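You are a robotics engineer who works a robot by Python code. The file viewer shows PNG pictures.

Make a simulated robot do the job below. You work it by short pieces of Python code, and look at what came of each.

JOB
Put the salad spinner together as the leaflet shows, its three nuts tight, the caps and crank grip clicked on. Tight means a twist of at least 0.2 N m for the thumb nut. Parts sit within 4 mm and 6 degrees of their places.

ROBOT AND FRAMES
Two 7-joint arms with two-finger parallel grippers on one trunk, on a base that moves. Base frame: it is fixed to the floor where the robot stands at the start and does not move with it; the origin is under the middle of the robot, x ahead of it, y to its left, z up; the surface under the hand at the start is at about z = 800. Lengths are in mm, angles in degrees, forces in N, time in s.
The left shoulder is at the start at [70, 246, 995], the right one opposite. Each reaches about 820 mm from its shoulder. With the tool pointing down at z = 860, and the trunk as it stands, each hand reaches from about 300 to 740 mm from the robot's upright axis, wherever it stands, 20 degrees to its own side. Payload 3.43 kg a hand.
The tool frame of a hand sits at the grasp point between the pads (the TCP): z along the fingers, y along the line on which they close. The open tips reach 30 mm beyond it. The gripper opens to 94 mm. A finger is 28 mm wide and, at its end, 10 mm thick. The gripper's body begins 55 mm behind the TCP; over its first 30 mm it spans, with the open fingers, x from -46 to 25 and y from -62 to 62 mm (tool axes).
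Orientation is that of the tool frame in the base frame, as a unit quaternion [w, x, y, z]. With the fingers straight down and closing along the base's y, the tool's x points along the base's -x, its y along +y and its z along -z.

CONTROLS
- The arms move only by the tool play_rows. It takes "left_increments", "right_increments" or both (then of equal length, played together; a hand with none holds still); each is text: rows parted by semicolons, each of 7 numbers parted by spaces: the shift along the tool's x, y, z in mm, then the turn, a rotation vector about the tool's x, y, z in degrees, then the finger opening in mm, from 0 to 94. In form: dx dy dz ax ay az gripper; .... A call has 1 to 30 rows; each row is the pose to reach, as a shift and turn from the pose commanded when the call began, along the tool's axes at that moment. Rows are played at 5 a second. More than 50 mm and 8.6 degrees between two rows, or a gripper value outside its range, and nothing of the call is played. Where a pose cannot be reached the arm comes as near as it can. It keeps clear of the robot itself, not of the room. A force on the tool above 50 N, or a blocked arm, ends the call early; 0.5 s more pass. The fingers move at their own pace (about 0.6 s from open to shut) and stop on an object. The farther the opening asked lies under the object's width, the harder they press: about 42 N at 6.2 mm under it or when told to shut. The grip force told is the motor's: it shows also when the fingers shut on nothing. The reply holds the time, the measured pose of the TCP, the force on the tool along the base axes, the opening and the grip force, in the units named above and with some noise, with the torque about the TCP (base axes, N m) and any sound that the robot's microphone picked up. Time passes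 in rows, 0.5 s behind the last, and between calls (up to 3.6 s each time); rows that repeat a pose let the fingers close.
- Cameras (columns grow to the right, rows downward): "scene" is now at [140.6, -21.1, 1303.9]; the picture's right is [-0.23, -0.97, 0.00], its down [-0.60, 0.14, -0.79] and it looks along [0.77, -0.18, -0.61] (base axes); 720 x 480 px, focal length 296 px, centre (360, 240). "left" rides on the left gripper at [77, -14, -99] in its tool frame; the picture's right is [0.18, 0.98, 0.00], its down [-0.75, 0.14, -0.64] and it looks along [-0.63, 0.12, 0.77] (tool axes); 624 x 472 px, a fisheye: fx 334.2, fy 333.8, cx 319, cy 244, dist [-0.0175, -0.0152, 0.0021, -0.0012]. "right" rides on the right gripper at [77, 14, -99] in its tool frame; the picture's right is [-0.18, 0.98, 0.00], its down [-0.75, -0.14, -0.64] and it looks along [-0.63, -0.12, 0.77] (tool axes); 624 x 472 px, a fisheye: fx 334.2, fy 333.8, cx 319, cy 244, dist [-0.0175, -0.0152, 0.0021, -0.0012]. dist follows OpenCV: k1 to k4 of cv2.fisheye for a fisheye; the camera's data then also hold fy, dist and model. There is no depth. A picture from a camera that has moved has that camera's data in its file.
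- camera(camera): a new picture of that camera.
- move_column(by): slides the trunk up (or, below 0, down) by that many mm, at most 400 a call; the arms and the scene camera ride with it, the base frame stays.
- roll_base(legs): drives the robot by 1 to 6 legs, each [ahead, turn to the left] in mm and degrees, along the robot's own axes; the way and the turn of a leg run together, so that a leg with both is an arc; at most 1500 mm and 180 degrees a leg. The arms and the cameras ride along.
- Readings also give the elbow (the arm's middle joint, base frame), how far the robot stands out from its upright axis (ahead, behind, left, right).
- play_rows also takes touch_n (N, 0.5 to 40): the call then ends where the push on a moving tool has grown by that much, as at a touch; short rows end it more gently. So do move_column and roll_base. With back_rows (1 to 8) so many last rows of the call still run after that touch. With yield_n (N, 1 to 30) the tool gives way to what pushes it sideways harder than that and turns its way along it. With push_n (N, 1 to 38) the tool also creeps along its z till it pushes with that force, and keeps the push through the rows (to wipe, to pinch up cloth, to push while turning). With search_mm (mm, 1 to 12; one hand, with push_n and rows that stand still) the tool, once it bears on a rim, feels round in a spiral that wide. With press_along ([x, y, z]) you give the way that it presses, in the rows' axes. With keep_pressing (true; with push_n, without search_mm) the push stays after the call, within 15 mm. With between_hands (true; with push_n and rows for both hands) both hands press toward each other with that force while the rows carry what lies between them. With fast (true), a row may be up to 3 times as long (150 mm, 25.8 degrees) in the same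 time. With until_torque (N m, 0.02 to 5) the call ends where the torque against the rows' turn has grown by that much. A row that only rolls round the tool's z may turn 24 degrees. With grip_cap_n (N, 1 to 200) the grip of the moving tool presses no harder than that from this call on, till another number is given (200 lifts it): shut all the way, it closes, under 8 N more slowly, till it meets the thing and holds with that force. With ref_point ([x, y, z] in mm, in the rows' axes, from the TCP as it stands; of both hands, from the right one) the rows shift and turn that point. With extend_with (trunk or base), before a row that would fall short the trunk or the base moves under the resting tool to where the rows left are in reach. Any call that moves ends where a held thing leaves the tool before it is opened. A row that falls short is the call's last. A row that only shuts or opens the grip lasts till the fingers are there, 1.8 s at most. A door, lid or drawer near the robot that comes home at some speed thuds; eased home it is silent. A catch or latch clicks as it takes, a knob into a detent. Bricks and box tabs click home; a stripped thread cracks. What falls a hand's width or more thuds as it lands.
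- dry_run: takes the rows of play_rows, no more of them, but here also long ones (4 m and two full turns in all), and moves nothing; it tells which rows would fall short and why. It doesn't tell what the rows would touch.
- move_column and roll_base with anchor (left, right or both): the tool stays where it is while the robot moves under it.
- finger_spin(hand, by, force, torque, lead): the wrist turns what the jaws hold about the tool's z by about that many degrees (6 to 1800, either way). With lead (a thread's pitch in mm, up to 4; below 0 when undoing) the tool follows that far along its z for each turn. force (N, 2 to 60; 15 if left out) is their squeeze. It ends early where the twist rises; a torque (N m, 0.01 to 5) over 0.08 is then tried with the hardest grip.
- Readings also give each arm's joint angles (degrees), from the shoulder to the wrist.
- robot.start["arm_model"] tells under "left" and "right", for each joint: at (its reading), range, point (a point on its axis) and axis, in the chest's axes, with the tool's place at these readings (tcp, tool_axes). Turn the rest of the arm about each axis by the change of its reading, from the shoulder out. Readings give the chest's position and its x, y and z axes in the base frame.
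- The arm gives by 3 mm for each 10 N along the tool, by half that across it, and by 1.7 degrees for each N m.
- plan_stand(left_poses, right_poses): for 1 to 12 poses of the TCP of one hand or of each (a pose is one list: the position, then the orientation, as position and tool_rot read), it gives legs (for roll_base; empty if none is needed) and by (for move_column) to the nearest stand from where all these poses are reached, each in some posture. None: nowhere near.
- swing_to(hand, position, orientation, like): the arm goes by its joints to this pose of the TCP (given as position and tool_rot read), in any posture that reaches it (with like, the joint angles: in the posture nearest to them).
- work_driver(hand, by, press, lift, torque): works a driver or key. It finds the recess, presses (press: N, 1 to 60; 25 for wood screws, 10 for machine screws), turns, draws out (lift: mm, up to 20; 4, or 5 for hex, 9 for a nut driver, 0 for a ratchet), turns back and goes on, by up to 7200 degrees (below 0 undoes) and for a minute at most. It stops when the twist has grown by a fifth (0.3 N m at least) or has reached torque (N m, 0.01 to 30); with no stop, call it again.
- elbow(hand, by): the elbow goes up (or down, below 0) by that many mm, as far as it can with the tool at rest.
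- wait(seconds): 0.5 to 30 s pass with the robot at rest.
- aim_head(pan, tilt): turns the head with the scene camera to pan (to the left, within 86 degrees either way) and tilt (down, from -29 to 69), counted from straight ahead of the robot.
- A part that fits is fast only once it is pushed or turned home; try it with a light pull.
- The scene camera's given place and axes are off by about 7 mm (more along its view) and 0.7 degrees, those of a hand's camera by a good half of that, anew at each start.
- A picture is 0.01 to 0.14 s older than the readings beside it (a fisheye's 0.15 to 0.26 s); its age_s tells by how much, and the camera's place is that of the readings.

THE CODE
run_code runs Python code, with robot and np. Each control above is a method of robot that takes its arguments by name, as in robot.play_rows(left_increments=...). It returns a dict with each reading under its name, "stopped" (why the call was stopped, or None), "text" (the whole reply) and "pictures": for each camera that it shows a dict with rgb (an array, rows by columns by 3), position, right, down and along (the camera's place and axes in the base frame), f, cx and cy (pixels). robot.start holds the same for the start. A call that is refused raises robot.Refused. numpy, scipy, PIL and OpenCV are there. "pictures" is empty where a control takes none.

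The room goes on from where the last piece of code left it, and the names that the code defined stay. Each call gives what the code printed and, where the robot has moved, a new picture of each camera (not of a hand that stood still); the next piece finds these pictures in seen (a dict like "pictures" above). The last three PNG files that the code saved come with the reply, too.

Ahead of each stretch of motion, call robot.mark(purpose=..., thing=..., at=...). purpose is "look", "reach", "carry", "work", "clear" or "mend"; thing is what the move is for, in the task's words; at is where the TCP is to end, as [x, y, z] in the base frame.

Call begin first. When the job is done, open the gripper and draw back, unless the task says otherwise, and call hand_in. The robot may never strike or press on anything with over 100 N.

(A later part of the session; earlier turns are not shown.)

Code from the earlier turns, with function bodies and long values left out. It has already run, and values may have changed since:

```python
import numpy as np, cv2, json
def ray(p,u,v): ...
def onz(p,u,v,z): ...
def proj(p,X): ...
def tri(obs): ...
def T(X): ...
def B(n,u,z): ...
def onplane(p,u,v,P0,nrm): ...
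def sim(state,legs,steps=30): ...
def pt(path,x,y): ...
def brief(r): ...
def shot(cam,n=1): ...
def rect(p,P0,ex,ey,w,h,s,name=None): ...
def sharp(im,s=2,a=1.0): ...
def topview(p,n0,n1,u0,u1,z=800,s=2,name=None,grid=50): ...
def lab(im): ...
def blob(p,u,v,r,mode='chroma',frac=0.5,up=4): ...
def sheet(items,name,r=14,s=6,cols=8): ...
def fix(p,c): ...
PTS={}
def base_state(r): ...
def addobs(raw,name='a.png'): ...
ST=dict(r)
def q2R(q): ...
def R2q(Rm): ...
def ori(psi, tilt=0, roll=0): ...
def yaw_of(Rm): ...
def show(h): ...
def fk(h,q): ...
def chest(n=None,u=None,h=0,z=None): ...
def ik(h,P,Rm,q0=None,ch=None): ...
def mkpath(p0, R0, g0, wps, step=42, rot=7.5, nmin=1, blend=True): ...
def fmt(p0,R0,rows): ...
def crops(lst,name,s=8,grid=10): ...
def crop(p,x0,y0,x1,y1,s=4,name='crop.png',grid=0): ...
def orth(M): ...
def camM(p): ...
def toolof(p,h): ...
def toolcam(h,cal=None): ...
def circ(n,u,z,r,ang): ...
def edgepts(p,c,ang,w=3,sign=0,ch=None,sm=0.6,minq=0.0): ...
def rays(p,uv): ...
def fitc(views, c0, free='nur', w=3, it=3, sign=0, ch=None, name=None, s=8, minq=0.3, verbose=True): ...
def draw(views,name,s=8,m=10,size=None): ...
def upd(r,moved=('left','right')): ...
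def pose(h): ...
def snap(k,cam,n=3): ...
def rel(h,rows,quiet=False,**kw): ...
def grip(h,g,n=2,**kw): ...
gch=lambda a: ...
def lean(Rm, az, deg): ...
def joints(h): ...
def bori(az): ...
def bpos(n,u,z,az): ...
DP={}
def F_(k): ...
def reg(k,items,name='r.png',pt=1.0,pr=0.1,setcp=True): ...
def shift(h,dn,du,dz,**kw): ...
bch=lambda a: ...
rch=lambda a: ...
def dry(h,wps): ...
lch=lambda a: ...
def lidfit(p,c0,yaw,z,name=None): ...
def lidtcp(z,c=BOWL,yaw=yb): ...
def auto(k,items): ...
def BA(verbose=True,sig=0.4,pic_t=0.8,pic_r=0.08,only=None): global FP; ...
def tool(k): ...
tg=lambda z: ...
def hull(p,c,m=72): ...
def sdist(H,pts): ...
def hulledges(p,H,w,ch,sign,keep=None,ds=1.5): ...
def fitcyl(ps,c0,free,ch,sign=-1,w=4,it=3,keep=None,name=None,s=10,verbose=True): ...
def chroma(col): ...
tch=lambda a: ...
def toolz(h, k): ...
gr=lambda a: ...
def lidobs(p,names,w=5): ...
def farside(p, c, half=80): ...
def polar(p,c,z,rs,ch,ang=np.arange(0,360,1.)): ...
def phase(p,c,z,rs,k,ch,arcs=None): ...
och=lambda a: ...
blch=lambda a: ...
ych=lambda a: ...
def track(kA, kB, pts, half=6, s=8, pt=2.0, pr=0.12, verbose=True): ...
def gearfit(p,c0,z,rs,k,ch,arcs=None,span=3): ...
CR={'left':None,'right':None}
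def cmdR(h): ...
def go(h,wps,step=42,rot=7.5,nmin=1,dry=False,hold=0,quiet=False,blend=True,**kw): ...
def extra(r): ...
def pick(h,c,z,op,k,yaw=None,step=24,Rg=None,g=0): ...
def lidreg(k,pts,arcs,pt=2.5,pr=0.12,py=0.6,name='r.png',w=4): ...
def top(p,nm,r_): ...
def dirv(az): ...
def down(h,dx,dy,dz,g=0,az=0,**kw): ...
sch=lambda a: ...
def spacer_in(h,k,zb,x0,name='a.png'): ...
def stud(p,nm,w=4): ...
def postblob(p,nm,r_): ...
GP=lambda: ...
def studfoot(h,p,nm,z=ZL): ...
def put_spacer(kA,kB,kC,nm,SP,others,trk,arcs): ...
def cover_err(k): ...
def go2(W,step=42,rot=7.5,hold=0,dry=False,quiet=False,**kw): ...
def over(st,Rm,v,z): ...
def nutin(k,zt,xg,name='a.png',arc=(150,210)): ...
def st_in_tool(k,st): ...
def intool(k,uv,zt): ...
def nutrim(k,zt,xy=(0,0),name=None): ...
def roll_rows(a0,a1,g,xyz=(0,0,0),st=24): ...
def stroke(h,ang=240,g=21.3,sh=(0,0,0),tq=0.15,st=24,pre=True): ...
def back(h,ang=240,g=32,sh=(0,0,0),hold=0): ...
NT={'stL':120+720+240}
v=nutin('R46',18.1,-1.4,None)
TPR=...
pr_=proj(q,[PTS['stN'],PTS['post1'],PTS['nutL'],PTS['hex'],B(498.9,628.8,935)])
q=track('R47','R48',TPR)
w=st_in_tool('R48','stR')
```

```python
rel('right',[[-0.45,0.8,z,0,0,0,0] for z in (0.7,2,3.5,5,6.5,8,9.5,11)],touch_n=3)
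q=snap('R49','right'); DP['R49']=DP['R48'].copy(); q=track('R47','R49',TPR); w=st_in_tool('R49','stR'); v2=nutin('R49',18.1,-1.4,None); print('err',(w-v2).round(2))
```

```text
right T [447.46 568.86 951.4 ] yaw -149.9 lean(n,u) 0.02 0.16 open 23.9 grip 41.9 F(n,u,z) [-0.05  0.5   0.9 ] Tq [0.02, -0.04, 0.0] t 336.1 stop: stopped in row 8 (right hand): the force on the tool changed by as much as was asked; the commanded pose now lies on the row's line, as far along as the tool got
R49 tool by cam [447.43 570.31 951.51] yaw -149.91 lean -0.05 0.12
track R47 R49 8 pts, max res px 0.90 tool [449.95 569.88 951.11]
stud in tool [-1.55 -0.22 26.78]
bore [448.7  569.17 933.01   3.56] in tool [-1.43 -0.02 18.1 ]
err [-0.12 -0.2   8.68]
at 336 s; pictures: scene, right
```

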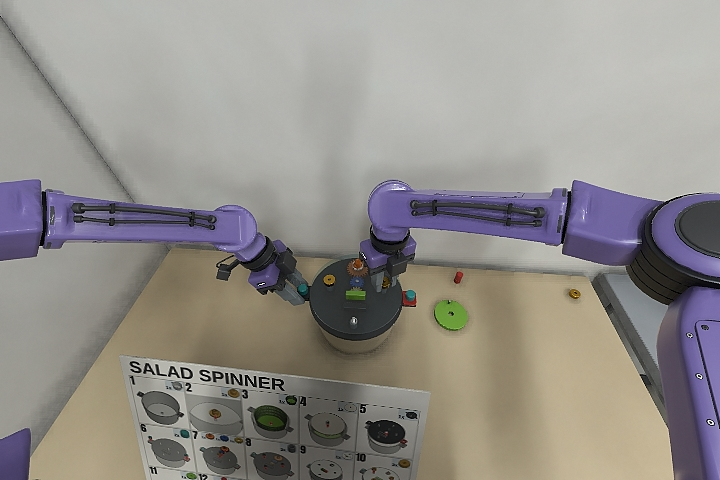

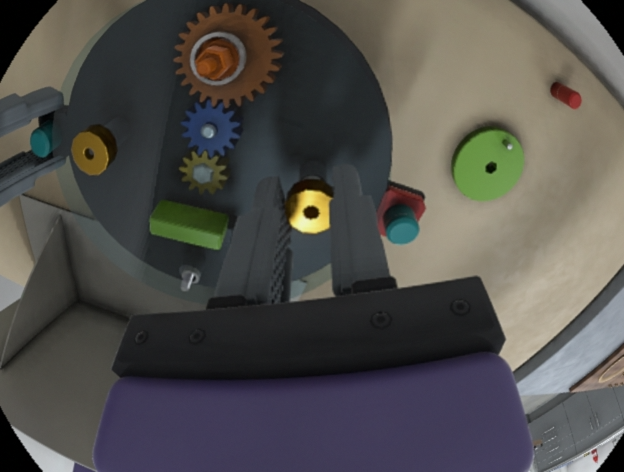

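```python
robot.mark(purpose='work',thing='thumb nut',at=B(448.5,569.3,948).tolist())
try:
    r=rel('right',roll_rows(0,210,0),ref_point=[-1.4,0,25],push_n=4,until_torque=0.2); print('fast rows ok')
except robot.Refused as e:
    print('refused',e)
    r=None
if r is not None:
    CR['right']=ori(yaw_of(q2R(ST['right_tool_rot']))); joints('right'); show('left')
    q=snap('R50','right'); v2=nutin('R50',18.1,-1.4,None)
```

```text
right T [444.53 568.36 951.4 ] yaw -0.3 lean(n,u) -0.08 0.21 open 23.9 grip 42.1 F(n,u,z) [-1.11  1.96  2.1 ] Tq [0.01, 0.03, 0.02] t 338.6 stop: None
fast rows ok
right q [140.0, -15.0, 23.8, 91.7, 8.3, -53.9, 46.3] elbow [ 216.  431. 1350.] wrist [ 445.  567. 1141.] stands [553.0, 272.0, 509.0, 313.0] chest [ -48.2  590.2 1156. ]
left T [428.52 762.07 909.39] yaw -88.4 lean(n,u) 0.71 -25.02 open 32.2 grip 42.0 F(n,u,z) [ 1.43 -2.76 -0.3 ] Tq [0.1, -0.53, 0.28] t 338.6 stop: None
R50 tool by cam [445.97 568.22 950.5 ] yaw -0.08 lean 0.12 0.23
bore [447.4  568.2  932.4    3.07] in tool [-1.39 -0.08 18.1 ]
at 339 s; pictures: scene, right
```

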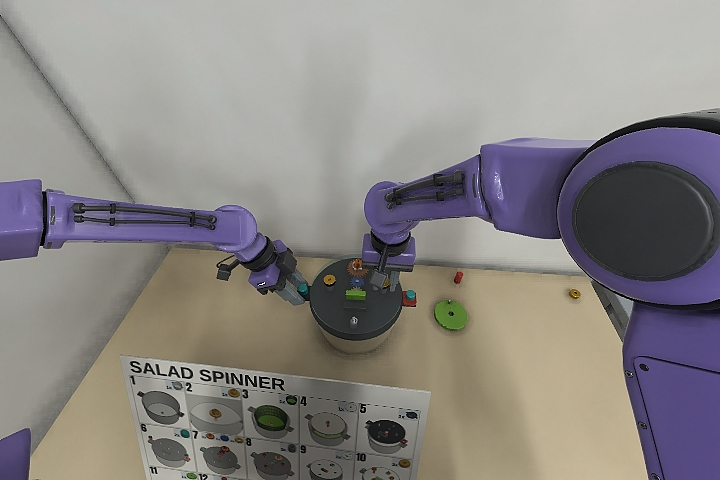

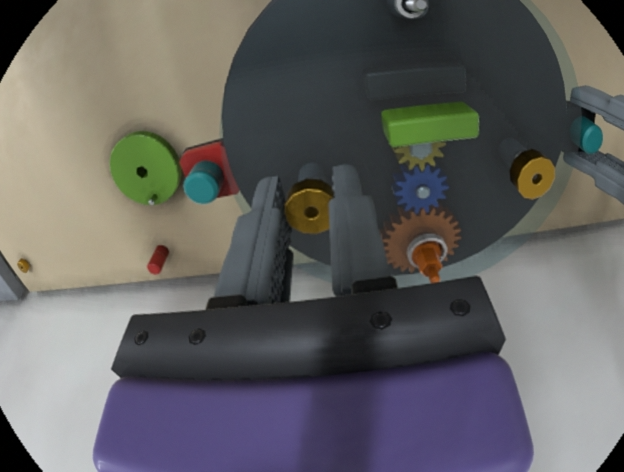

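```python
NT['stR']=210
for i in range(6):
    back('right',240,sh=(-1.25,0.25,0.3) if i==0 else (0,0,0.6)); r,a=stroke('right',240); NT['stR']+=a
    F=np.array(ST['right_ft_force'])
    if r['stopped'] or np.linalg.norm(F)>10: break
print(NT); show('left'); q=snap('R51','right'); crop(q,265,150,365,250,8,'b.png',10);
```

```text
right T [445.73 569.86 950.1 ] yaw -120.0 lean(n,u) 0.27 -0.22 open 31.7 grip 0.0 F(n,u,z) [ 0.55 -0.45  0.2 ] Tq [0.01, -0.0, 0.03] t 342.2 stop: None
right T [445.53 570.08 949.3 ] yaw 0.2 lean(n,u) -0.08 0.21 open 24.0 grip 19.9 F(n,u,z) [-0.46  2.29 -0.9 ] Tq [-0.01, -0.01, -0.05] t 346.1 stop: None
   turned 240
right T [446.68 568.82 950.  ] yaw -120.0 lean(n,u) 0.02 -0.16 open 32.4 grip 0.1 F(n,u,z) [-0.46  0.66 -0.1 ] Tq [-0.01, -0.02, -0.03] t 349.1 stop: None
right T [446.72 568.32 948.8 ] yaw -0.0 lean(n,u) -0.19 0.17 open 24.1 grip 16.6 F(n,u,z) [ 0.13 -0.29  0.1 ] Tq [-0.01, -0.08, 0.01] t 352.1 stop: None
   turned 240
right T [446.64 567.97 949.1 ] yaw -120.2 lean(n,u) 0.09 -0.07 open 32.1 grip 0.1 F(n,u,z) [0.24 0.63 0.1 ] Tq [0.02, 0.03, 0.02] t 355.4 stop: None
right T [446.45 568.62 949.3 ] yaw 0.1 lean(n,u) 0.02 0.26 open 24.1 grip 16.4 F(n,u,z) [ 0.35 -1.57 -0.8 ] Tq [0.01, -0.03, 0.02] t 358.4 stop: None
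   turned 240
right T [445.22 567.9  948.1 ] yaw -120.1 lean(n,u) 0.11 -0.23 open 31.9 grip 0.1 F(n,u,z) [-0.71 -0.11  0.1 ] Tq [0.0, 0.01, 0.01] t 361.6 stop: None
right T [446.95 568.67 947.5 ] yaw -0.0 lean(n,u) -0.08 0.21 open 24.2 grip 16.6 F(n,u,z) [-0.22  2.77  0.  ] Tq [0.07, 0.04, -0.02] t 364.7 stop: None
   turned 240
right T [446.8  568.53 947.2 ] yaw -119.9 lean(n,u) 0.02 -0.16 open 31.9 grip 0.1 F(n,u,z) [ 0.63 -0.1  -0.4 ] Tq [0.0, 0.0, -0.01] t 367.8 stop: None
right T [445.82 568.72 946.6 ] yaw -0.0 lean(n,u) 0.00 0.00 open 24.0 grip 16.5 F(n,u,z) [-0.68  0.6   0.8 ] Tq [0.04, 0.01, 0.03] t 370.8 stop: None
   turned 240
right T [445.74 568.51 946.9 ] yaw -119.8 lean(n,u) 0.11 -0.23 open 32.0 grip 0.1 F(n,u,z) [-0.11 -0.77 -0.3 ] Tq [-0.0, -0.01, -0.02] t 374.1 stop: None
right T [446.39 568.69 946.5 ] yaw 179.2 lean(n,u) -0.21 -0.08 open 23.7 grip 18.8 F(n,u,z) [-0.26  0.44  1.2 ] Tq [-0.05, 0.01, -0.2] t 375.8 stop: stopped in row 5 (right hand): the torque grew by the amount asked; the commanded pose is now the measured one
   turned 61
{'stL': np.float64(1505.2955041532603), 'stR': np.float64(1470.6321734671833)}
left T [428.52 762.07 909.39] yaw -88.4 lean(n,u) 0.71 -25.02 open 32.2 grip 41.9 F(n,u,z) [-1.06  1.47 -0.2 ] Tq [0.05, 0.22, -0.1] t 375.8 stop: stopped in row 5 (right hand): the torque grew by the amount asked; the commanded pose is now the measured one
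R51 tool by cam [446.63 569.77 946.7 ] yaw 179.35 lean -0.28 0.08
at 376 s; pictures: scene, right, b.png
```

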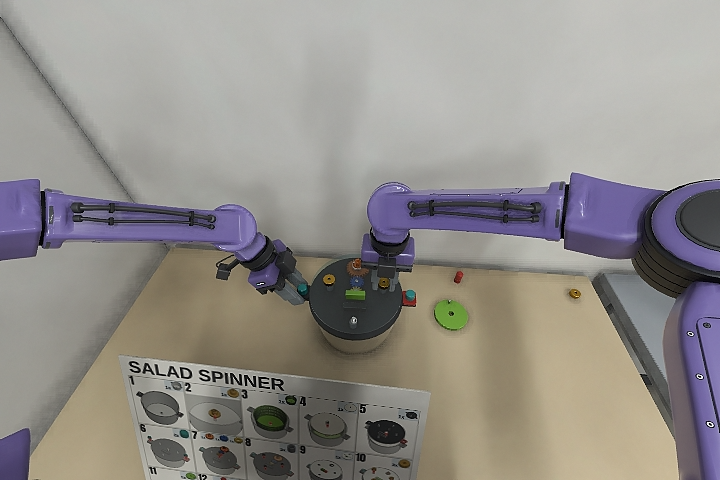

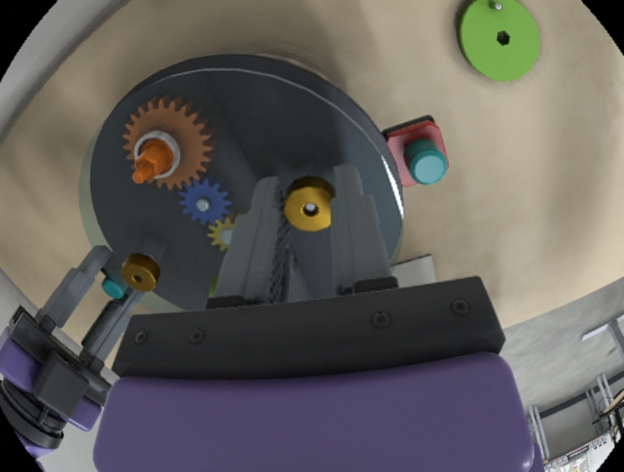

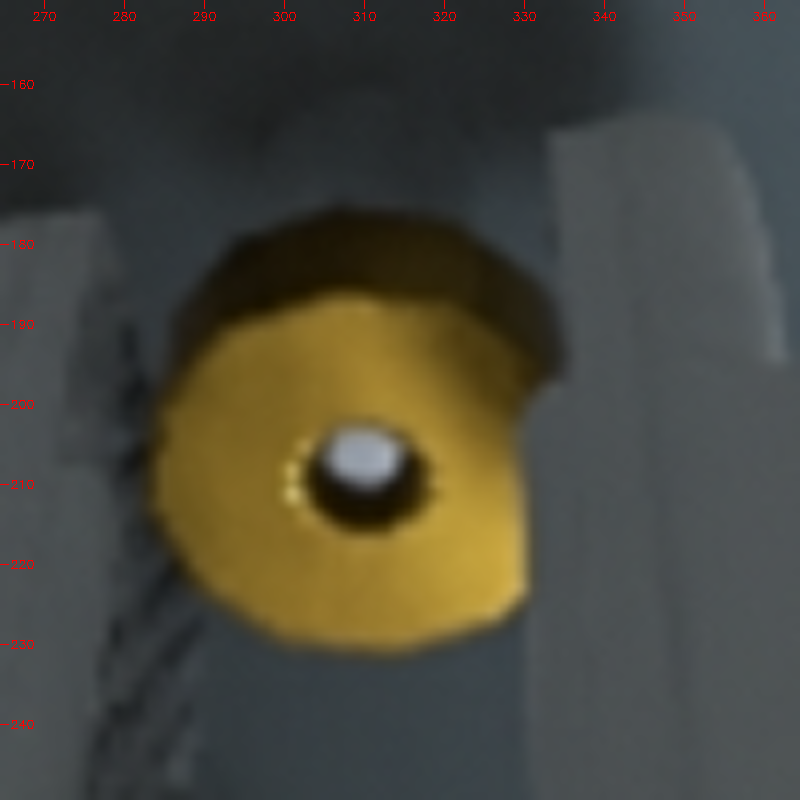

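```python
def tighten(h,goal=0.30,first=3.0):
    r=rel(h,[[0,0,0,0,0,first*.5,0],[0,0,0,0,0,first,0],[0,0,0,0,0,first,0]])
    for i in range(8):
        t=ST[h+'_torque'][2]
        if t>=goal or r['stopped']: break
        a=float(np.clip((goal+0.06-t)/0.14,1.2,4.0))
        r=rel(h,[[0,0,0,0,0,a*.5,0],[0,0,0,0,0,a,0],[0,0,0,0,0,a,0]])
    CR[h]=ori(yaw_of(q2R(ST[h+'_tool_rot'])))
tighten('right'); show('left')
q=snap('R52','right'); crops([(F_('R51'),275,165,70,75),(q,275,165,70,75)],'b.png',s=9)
```

```text
right T [445.82 568.72 946.5 ] yaw 178.5 lean(n,u) -0.11 -0.04 open 23.6 grip 40.0 F(n,u,z) [ 1.09 -0.9  -0.6 ] Tq [-0.01, -0.01, 0.24] t 376.6 stop: None
right T [445.82 568.72 946.5 ] yaw 176.9 lean(n,u) 0.00 0.00 open 23.6 grip 39.2 F(n,u,z) [-0.73 -0.39  1.6 ] Tq [-0.02, 0.11, 0.2] t 377.8 stop: None
right T [445.82 568.72 946.5 ] yaw 175.9 lean(n,u) 0.11 0.04 open 23.6 grip 39.6 F(n,u,z) [-0.17 -0.7   3.6 ] Tq [0.03, 0.04, 0.3] t 378.6 stop: None
left T [428.52 762.07 909.39] yaw -88.4 lean(n,u) 0.71 -25.02 open 32.2 grip 42.7 F(n,u,z) [ 2.7  0.3 -0.3] Tq [0.02, 0.17, -0.09] t 378.6 stop: None
R52 tool by cam [446.48 568.97 946.72] yaw 175.96 lean -0.09 -0.00
at 379 s; pictures: scene, right, b.png
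```

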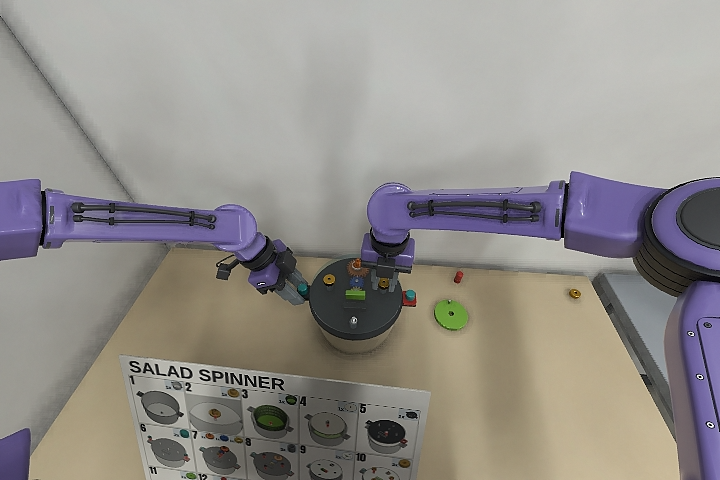

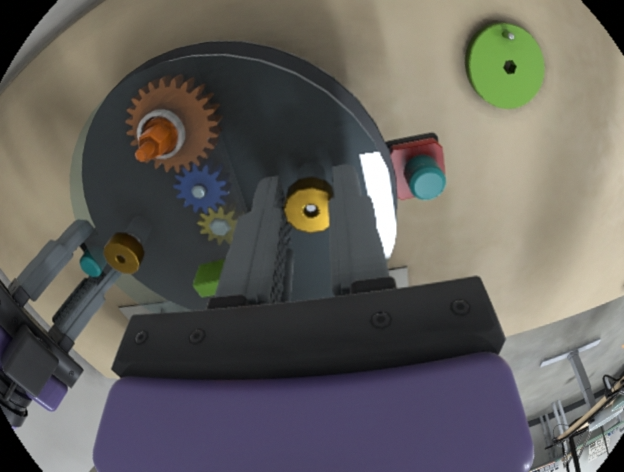

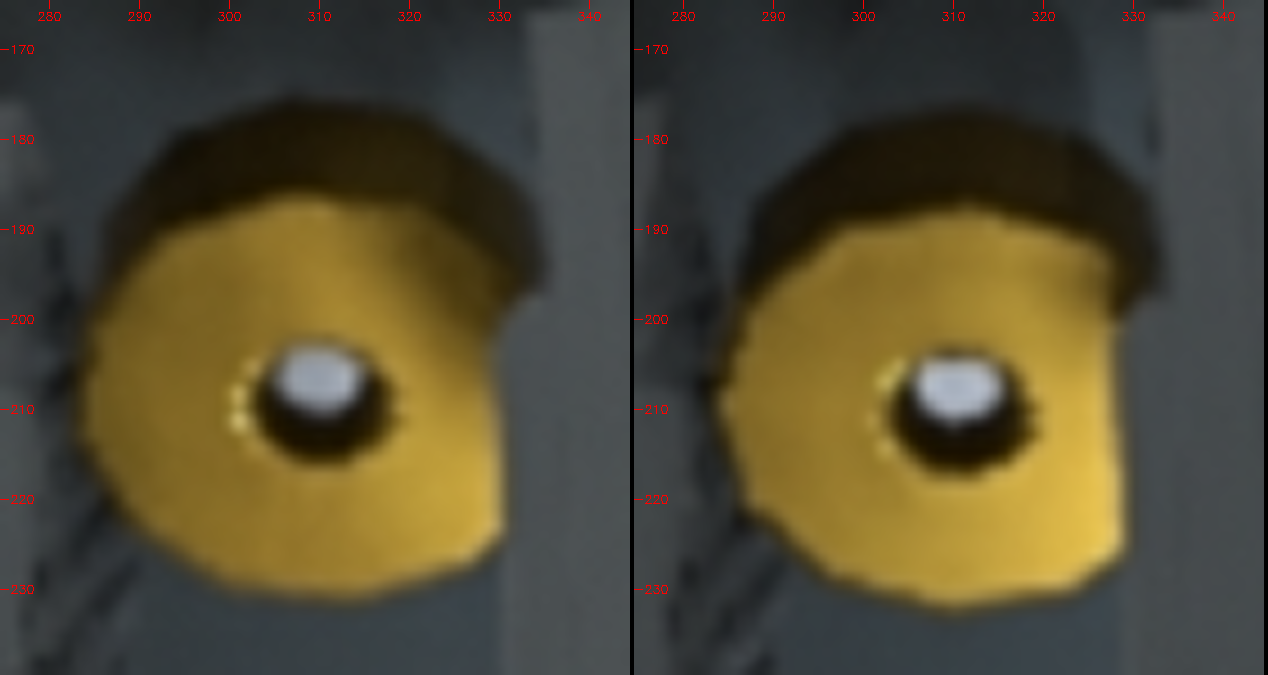

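```python
r=rel('right',[[0,0,0,0,0,a,0] for a in (0.8,1.5,1.5,1.5)]); CR['right']=ori(yaw_of(q2R(ST['right_tool_rot']))); show('left')
```

```text
right T [445.9  568.79 946.5 ] yaw 174.5 lean(n,u) -0.11 -0.04 open 23.6 grip 39.5 F(n,u,z) [-0.7  -1.31  3.8 ] Tq [-0.01, 0.04, 0.28] t 379.4 stop: None
left T [428.52 762.07 909.39] yaw -88.4 lean(n,u) 0.71 -25.02 open 32.2 grip 42.4 F(n,u,z) [ 1.16 -0.83  0.1 ] Tq [0.09, -0.58, 0.25] t 379.4 stop: None
at 379 s; pictures: scene
```

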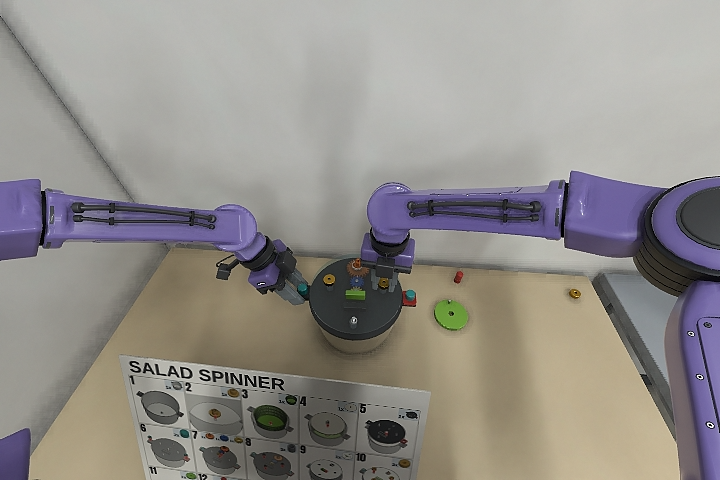

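```python
q2=snap('R53','right'); q=F_('R52')
def patch_shift(a,b,c,hw=12,m=10):
    x,y=c; A=np.asarray(a['rgb']).astype(np.float32); Bm=np.asarray(b['rgb']).astype(np.float32); s=6
    ta=cv2.resize(A[y-hw:y+hw,x-hw:x+hw],None,fx=s,fy=s,interpolation=cv2.INTER_CUBIC); tb=cv2.resize(Bm[y-hw-m:y+hw+m,x-hw-m:x+hw+m],None,fx=s,fy=s,interpolation=cv2.INTER_CUBIC)
    M=cv2.matchTemplate(tb,ta,cv2.TM_CCOEFF_NORMED); j,i=np.unravel_index(M.argmax(),M.shape); return np.array([x+i/s-m,y+j/s-m]),M.max()
for nm,c,z in [('nutL',(122,257),927),('capR',(426,180),909),('post1',(199,192),906),('orange',(160,137),916),('green',(510,67),789)]:
    u2,m=patch_shift(q,q2,c); print(nm,(T(onz(q2,*u2,z))-T(onz(q,*c,z))).round(2),'px',(u2-c).round(1),round(float(m),2))
crops([(q,275,165,70,75),(q2,275,165,70,75)],'b.png',s=9)
```

```text
R53 tool by cam [447.07 568.59 946.98] yaw 174.58 lean -0.14 -0.03
nutL [-0.63 -0.08  0.  ] px [3.5 4.7] 0.98
capR [ 1.01 -0.61  0.  ] px [ 0.3 -3.5] 1.0
post1 [-0.19 -0.04  0.  ] px [0.8 3.3] 0.98
orange [-0.16  0.26  0.  ] px [-1.  5.] 0.95
green [ 1.92 -0.5   0.  ] px [-1.  -6.2] 1.0
at 379 s; pictures: b.png
```

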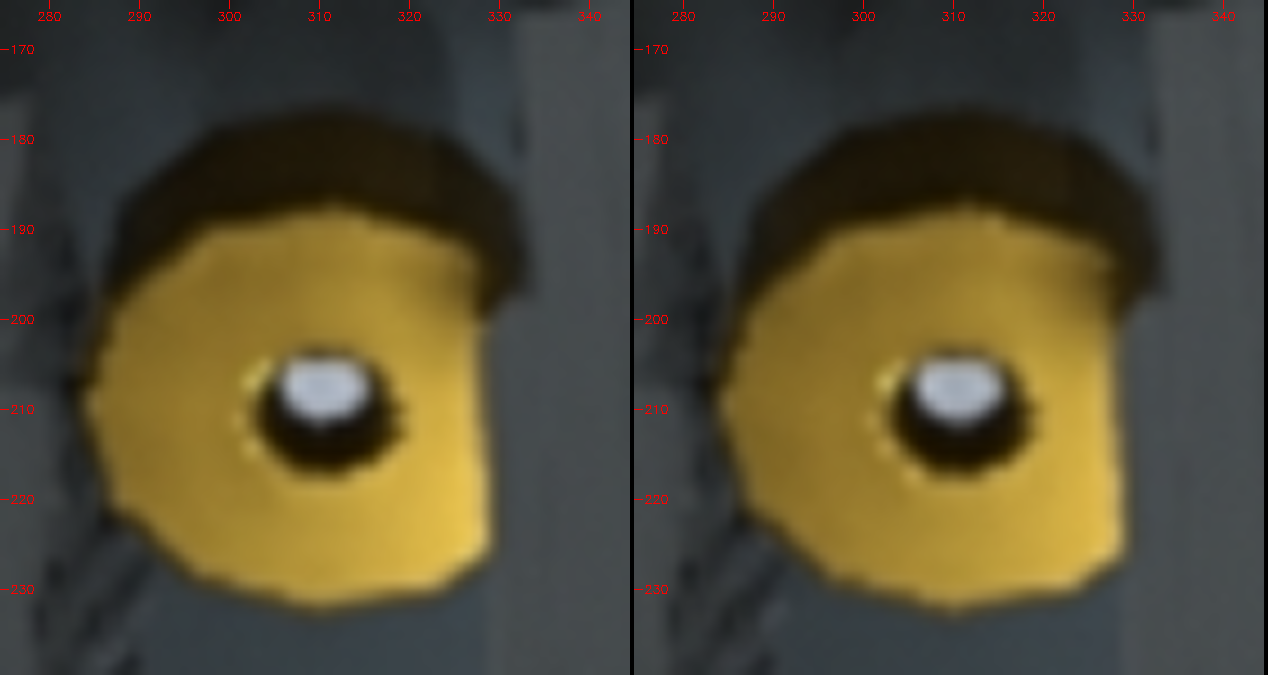

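```python
r=rel('right',[[0,0,0,0,0,a,0] for a in (2,4,4,4)]); CR['right']=ori(yaw_of(q2R(ST['right_tool_rot']))); show('left')
```

```text
right T [445.96 568.71 946.5 ] yaw 170.7 lean(n,u) -0.22 -0.07 open 23.3 grip 39.2 F(n,u,z) [ 0.83 -1.95  3.3 ] Tq [-0.02, -0.05, 0.32] t 380.3 stop: None
left T [428.52 762.07 909.39] yaw -88.4 lean(n,u) 0.71 -25.02 open 32.2 grip 41.8 F(n,u,z) [1.95 2.31 0.  ] Tq [-0.04, 0.55, -0.3] t 380.3 stop: None
at 380 s; pictures: scene, right
```

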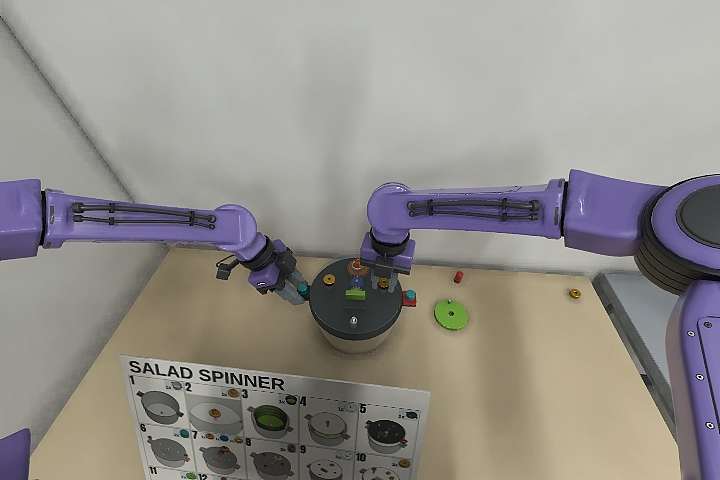

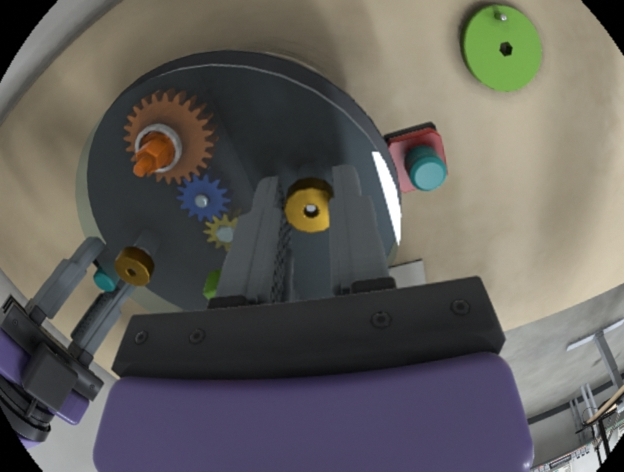

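```python
robot.mark(purpose='clear',thing='thumb nut',at=B(447,568,978).tolist())
rel('right',[[0,0,0,0,0,0,38]],quiet=True)
robot.mark(purpose='reach',thing='thumb nut',at=B(556,64.4,813).tolist())
go('right',[(B(447,567,975),ori(168),40),(B(505,310,965),ori(125),44),(B(554,64.4,852),ori(90),44)],hold=2); joints('right')
q=snap('R54','right'); crop(q,240,110,400,240,7,'b.png',10);
```

```text
right T [546.38  62.22 850.2 ] yaw 89.6 lean(n,u) 0.10 -0.05 open 43.3 grip 0.1 F(n,u,z) [-0.08 -0.21  0.8 ] Tq [0.04, -0.0, -0.04] t 384.7 stop: None
right q [96.3, 43.5, 39.6, 40.6, -27.1, -77.9, -81.4] elbow [ 245.  156. 1160.] wrist [ 546.   62. 1040.] stands [642.0, 272.0, 509.0, 634.0] chest [ -48.1  590.1 1156.7]
R54 tool by cam [546.32  63.12 850.  ] yaw 89.63 lean 0.09 0.06
at 385 s; pictures: scene, right, b.png
```

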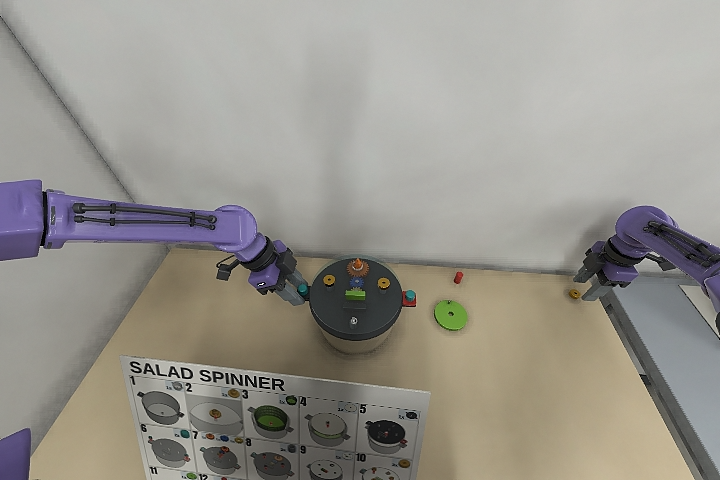

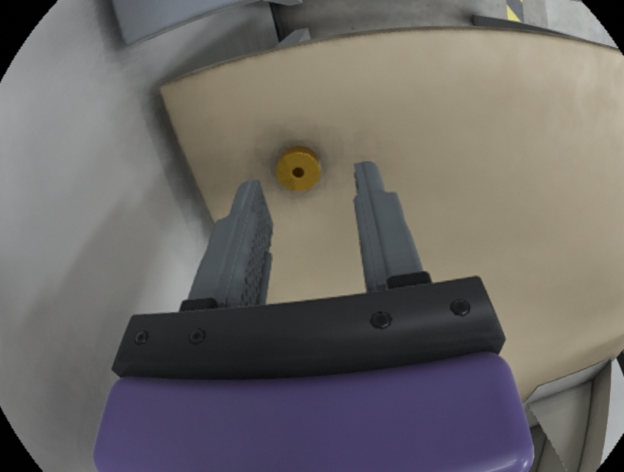

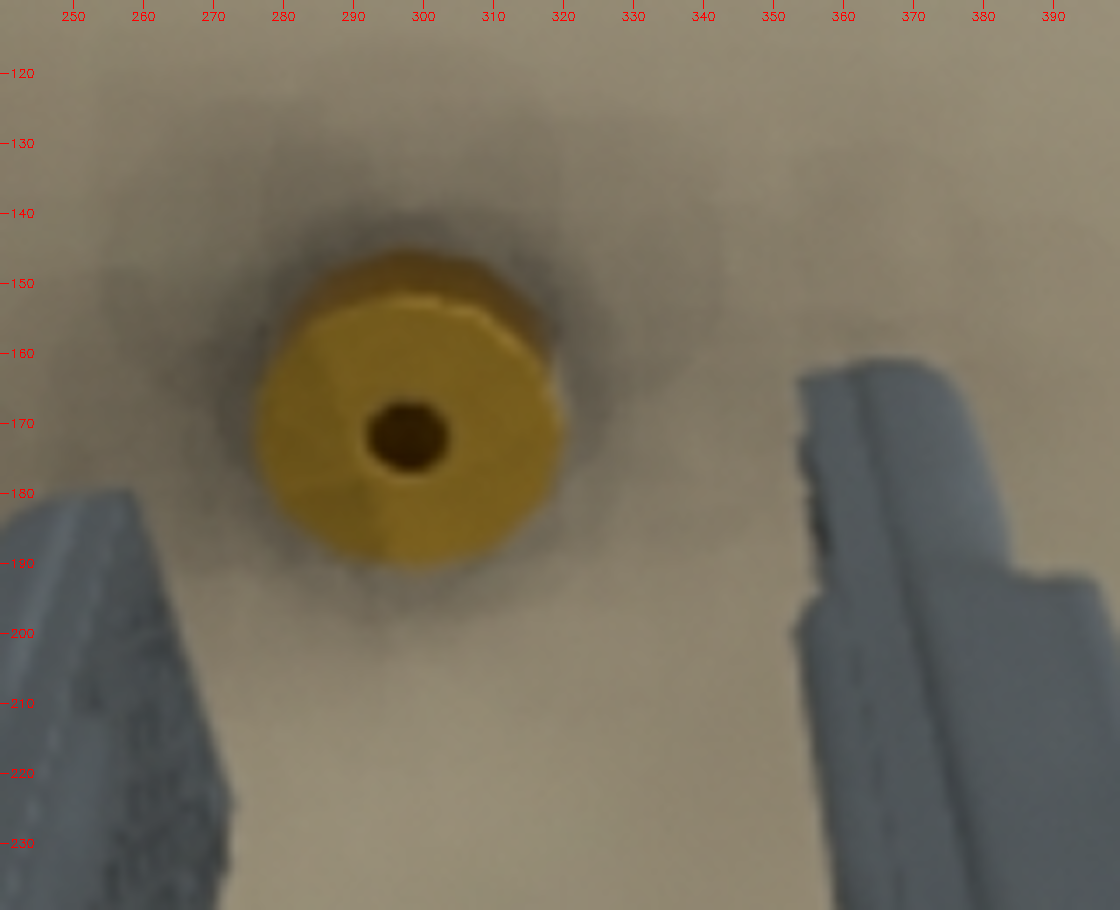

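```python
CR['right']=ori(89.6)
X=T(onz(q,297.8,172,793)); c=fitc([(q,None)],(X[0],X[1],793,3.3),'nur',w=2,sign=1,ch=gr); c2=fitc([(q,[(-10,190)])],(X[0],X[1],793,12),'nur',w=3,sign=-1,ch=ych)
print('table back corner',T(onz(q,161,88,779)))
c=(c+c2)/2
robot.mark(purpose='reach',thing='thumb nut',at=B(c[0],c[1],813).tolist())
go('right',[(B(c[0],c[1],813.3),ori(89.6),38)],step=20,hold=1); grip('right',0,1)
q=snap('R55','right'); zt=toolz('right','R55')-793; print(zt); crop(q,265,150,365,250,9,'b.png',10);
```

```text
circle [554.28  63.28 793.     3.13] mad px 0.10 n 90
circle [554.28  63.06 793.    12.02] mad px 0.10 n 50
table back corner [620.42  -1.63 779.  ]
right T [555.32  62.51 813.1 ] yaw 89.6 lean(n,u) -0.10 0.05 open 38.0 grip 0.1 F(n,u,z) [-0.64 -0.04  0.1 ] Tq [0.01, -0.01, 0.03] t 386.2 stop: None
right T [555.46  62.5  813.1 ] yaw 89.6 lean(n,u) -0.10 0.05 open 23.4 grip 42.2 F(n,u,z) [0.38 0.62 1.2 ] Tq [-0.01, -0.02, 0.0] t 386.8 stop: None
R55 tool by cam [555.73  62.01 812.33] yaw 89.61 lean -0.15 0.05
19.717436600658857
at 387 s; pictures: scene, right, b.png
```

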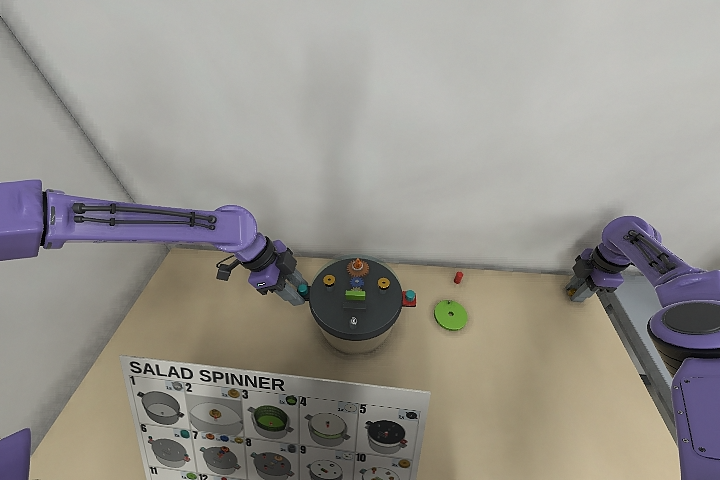

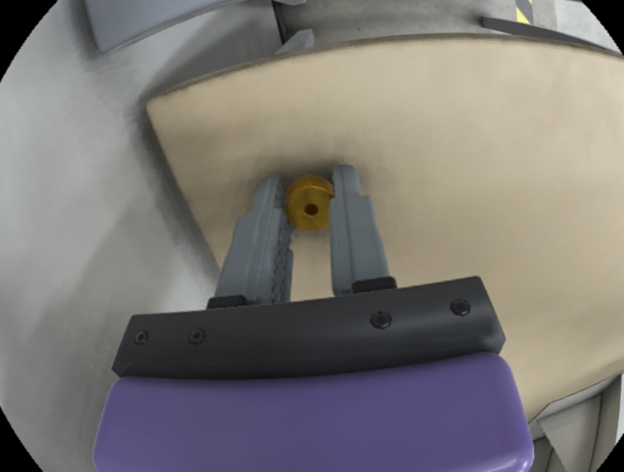

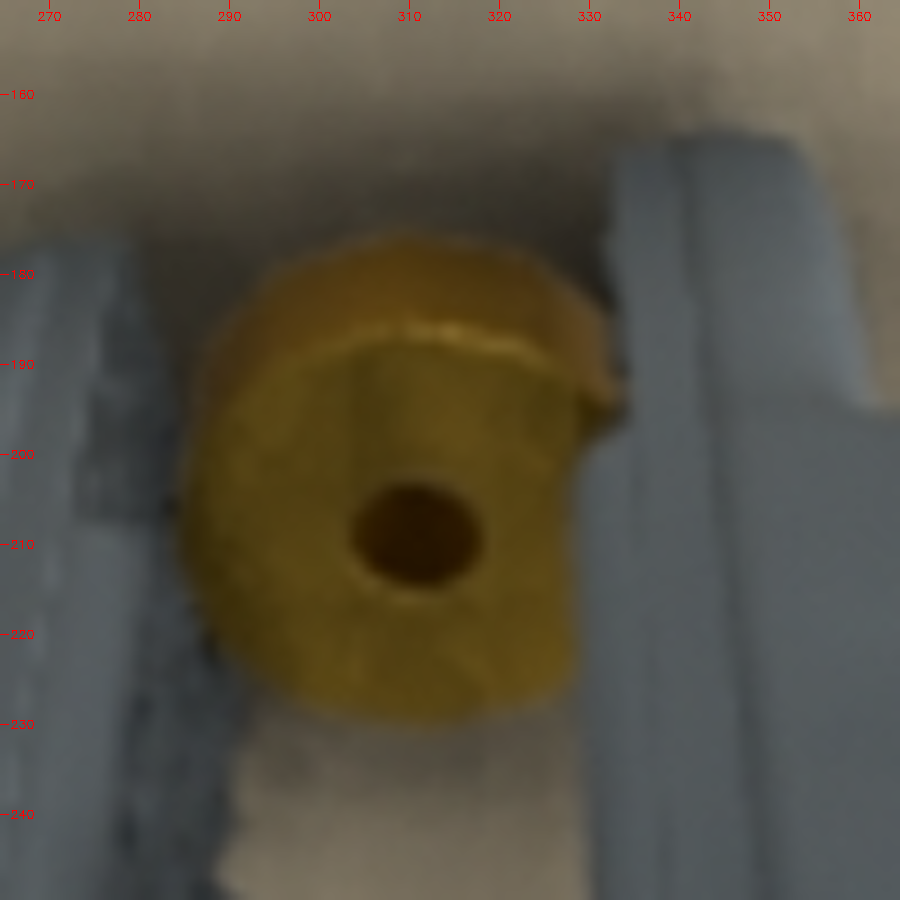

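```python
vR=nutin('R55',zt,0,None); ZTN=zt
X=PTS['stN'].copy(); X[2]=948
dry('right',[(B(540,100,900),ori(95)),(B(450,400,985),ori(150)),(X+[0,0,38],ori(210))]+[(X,ori(y)) for y in (210,90,0,90,180,240,180,90,0)])
Ry=ori(210)
robot.mark(purpose='carry',thing='thumb nut',at=over('stN',Ry,vR,952).tolist())
go('right',[(B(550,70,862),ori(92),0),(B(450,350,978),ori(150),0),(over('stN',Ry,vR,980),Ry,0)],hold=3); show('left')
q=snap('R56','right'); crop(q,0,0,624,472,2,'a.png',50); 
PTS['nutR']=B(448.5,569.3,927.2)
pr_=proj(q,[PTS['stN'],PTS['post1'],PTS['nutL'],PTS['nutR'],PTS['hex']]); print(pr_)
crops([(q,max(0,int(a[0])-16),max(0,int(a[1])-16),32,32) for a in pr_ if a[1]>-5],'b.png',s=9)
```

```text
bore [555.66  62.95 792.62   3.17] in tool [-0.92  0.02 19.72]
every row is in reach
right T [487.17 241.71 961.3 ] yaw 129.9 lean(n,u) 0.22 -0.13 open 0.2 grip 32.2 F(n,u,z) [ 0.22 -1.28  0.2 ] Tq [0.06, -0.02, -0.03] t 389.0 stop: stopped in row 9 (right hand): the held thing left the tool; the commanded pose is now the measured one
left T [428.52 762.07 909.39] yaw -88.4 lean(n,u) 0.71 -25.02 open 32.2 grip 42.3 F(n,u,z) [-0.52  2.5   0.1 ] Tq [-0.04, -0.21, 0.08] t 389.0 stop: stopped in row 9 (right hand): the held thing left the tool; the commanded pose is now the measured one
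R56 tool by cam [487.93 244.56 961.94] yaw 129.79 lean 0.33 -0.29
[[262.58 435.17]
 [198.02 407.76]
 [199.   432.24]
 [213.67 412.51]
 [215.82 411.89]]
at 389 s; pictures: scene, right, a.png, b.png
```

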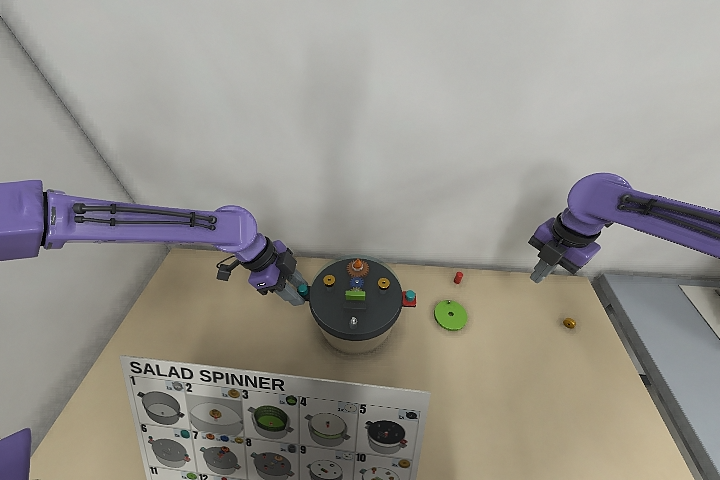

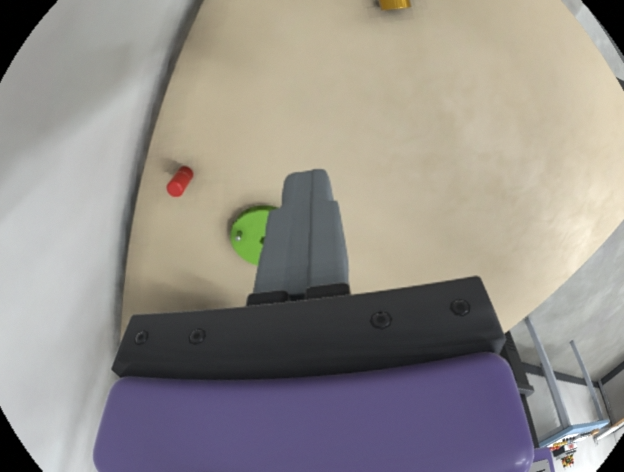

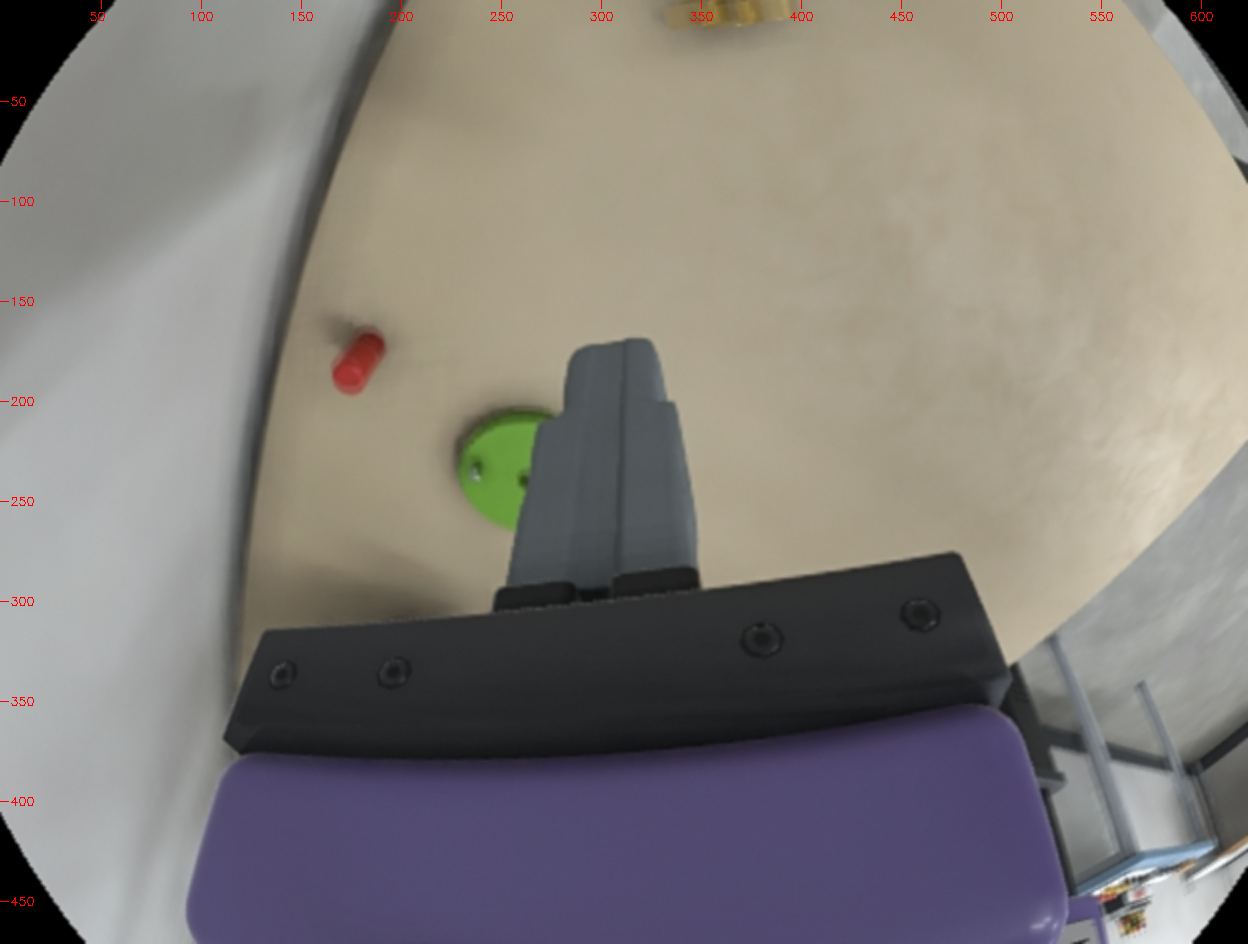

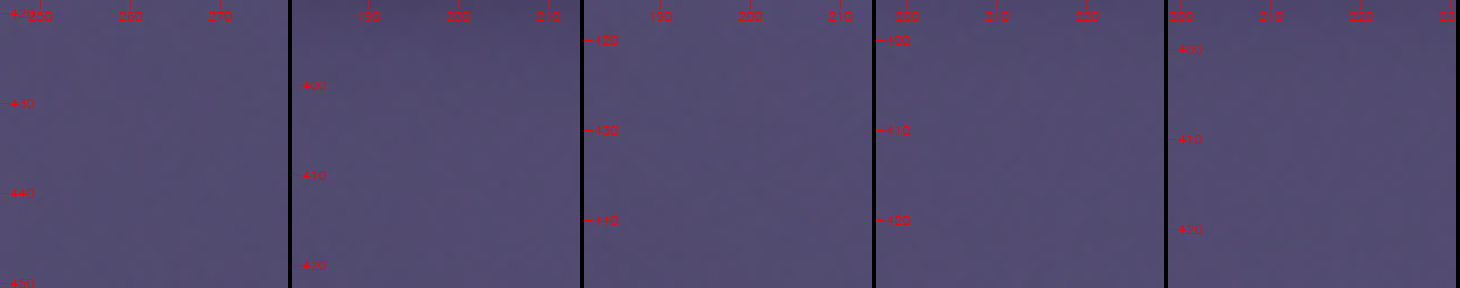

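```python
s=snap('S16','scene',1); q=snap('R57','right',1); crop(s,420,240,720,480,4,'a.png',20); crop(q,0,0,624,472,2,'b.png',50);
```

```text
R57 tool by cam [487.45 242.63 961.56] yaw 129.95 lean 0.33 -0.36
at 393 s; pictures: a.png, b.png
```

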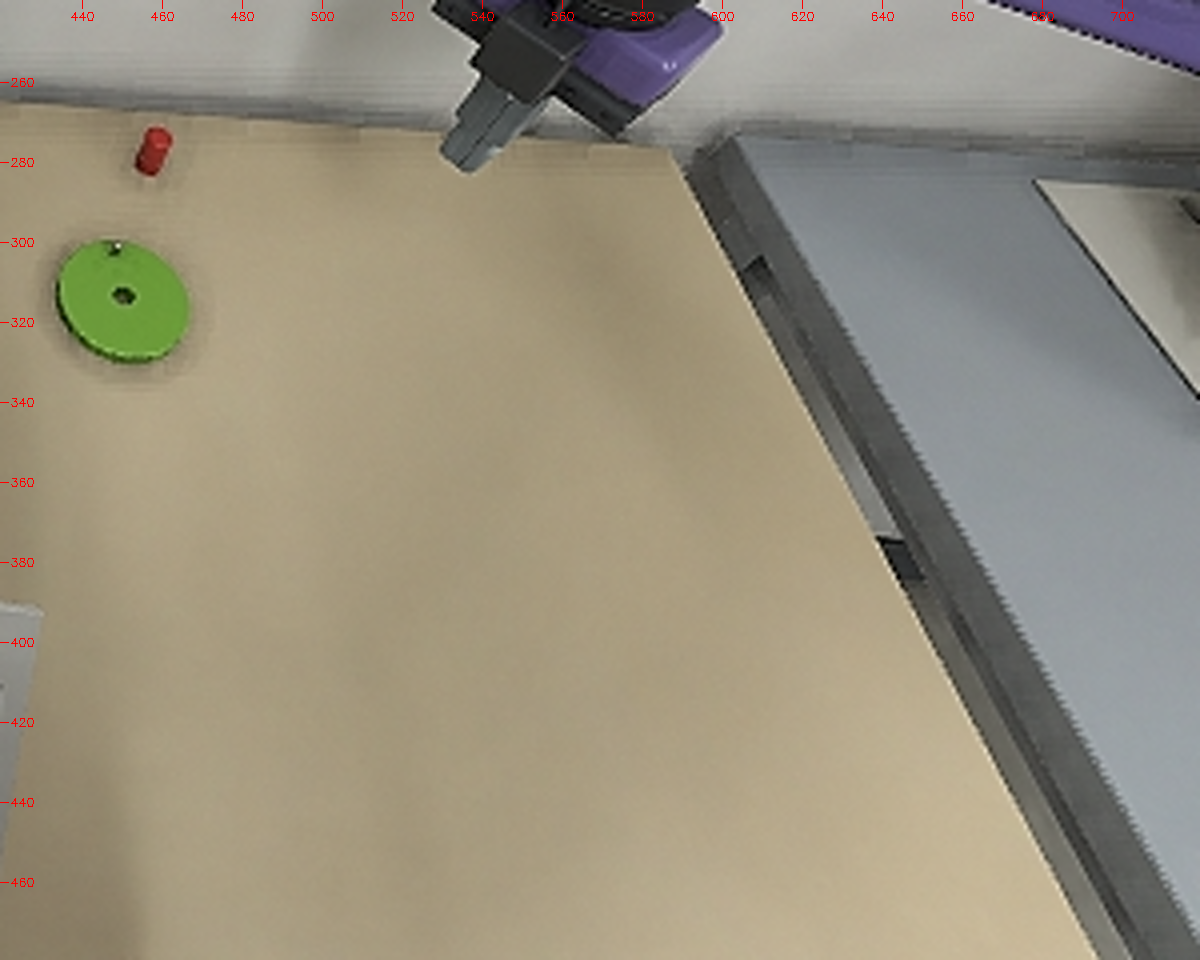

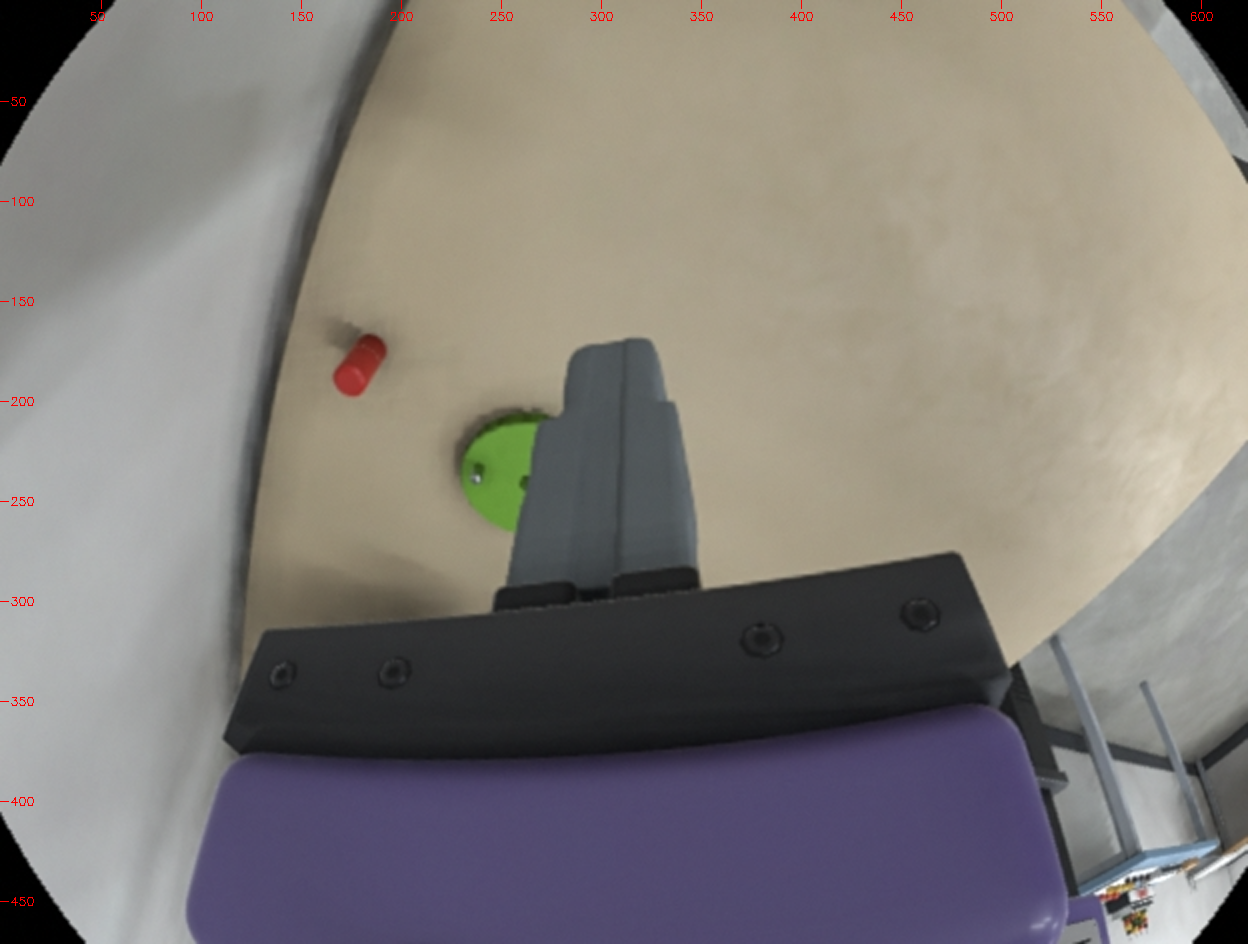

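```python
print(T(np.array(s['position'])))
print('last seen', T(onz(seen['scene'],570,323,790)) if 'scene' in seen else None)
robot.mark(purpose='mend',thing='thumb nut (look for it)',at=pose('right')[0].tolist())
r=upd(robot.aim_head(pan=-58,tilt=58),moved=()); extra(r)
s=snap('S17','scene',2); crop(s,0,0,720,480,2,'a.png',50);
```

```text
[  87.72  592.5  1449.71]
last seen [456.72 126.7  790.  ]
at 395 s; pictures: scene, a.png
```

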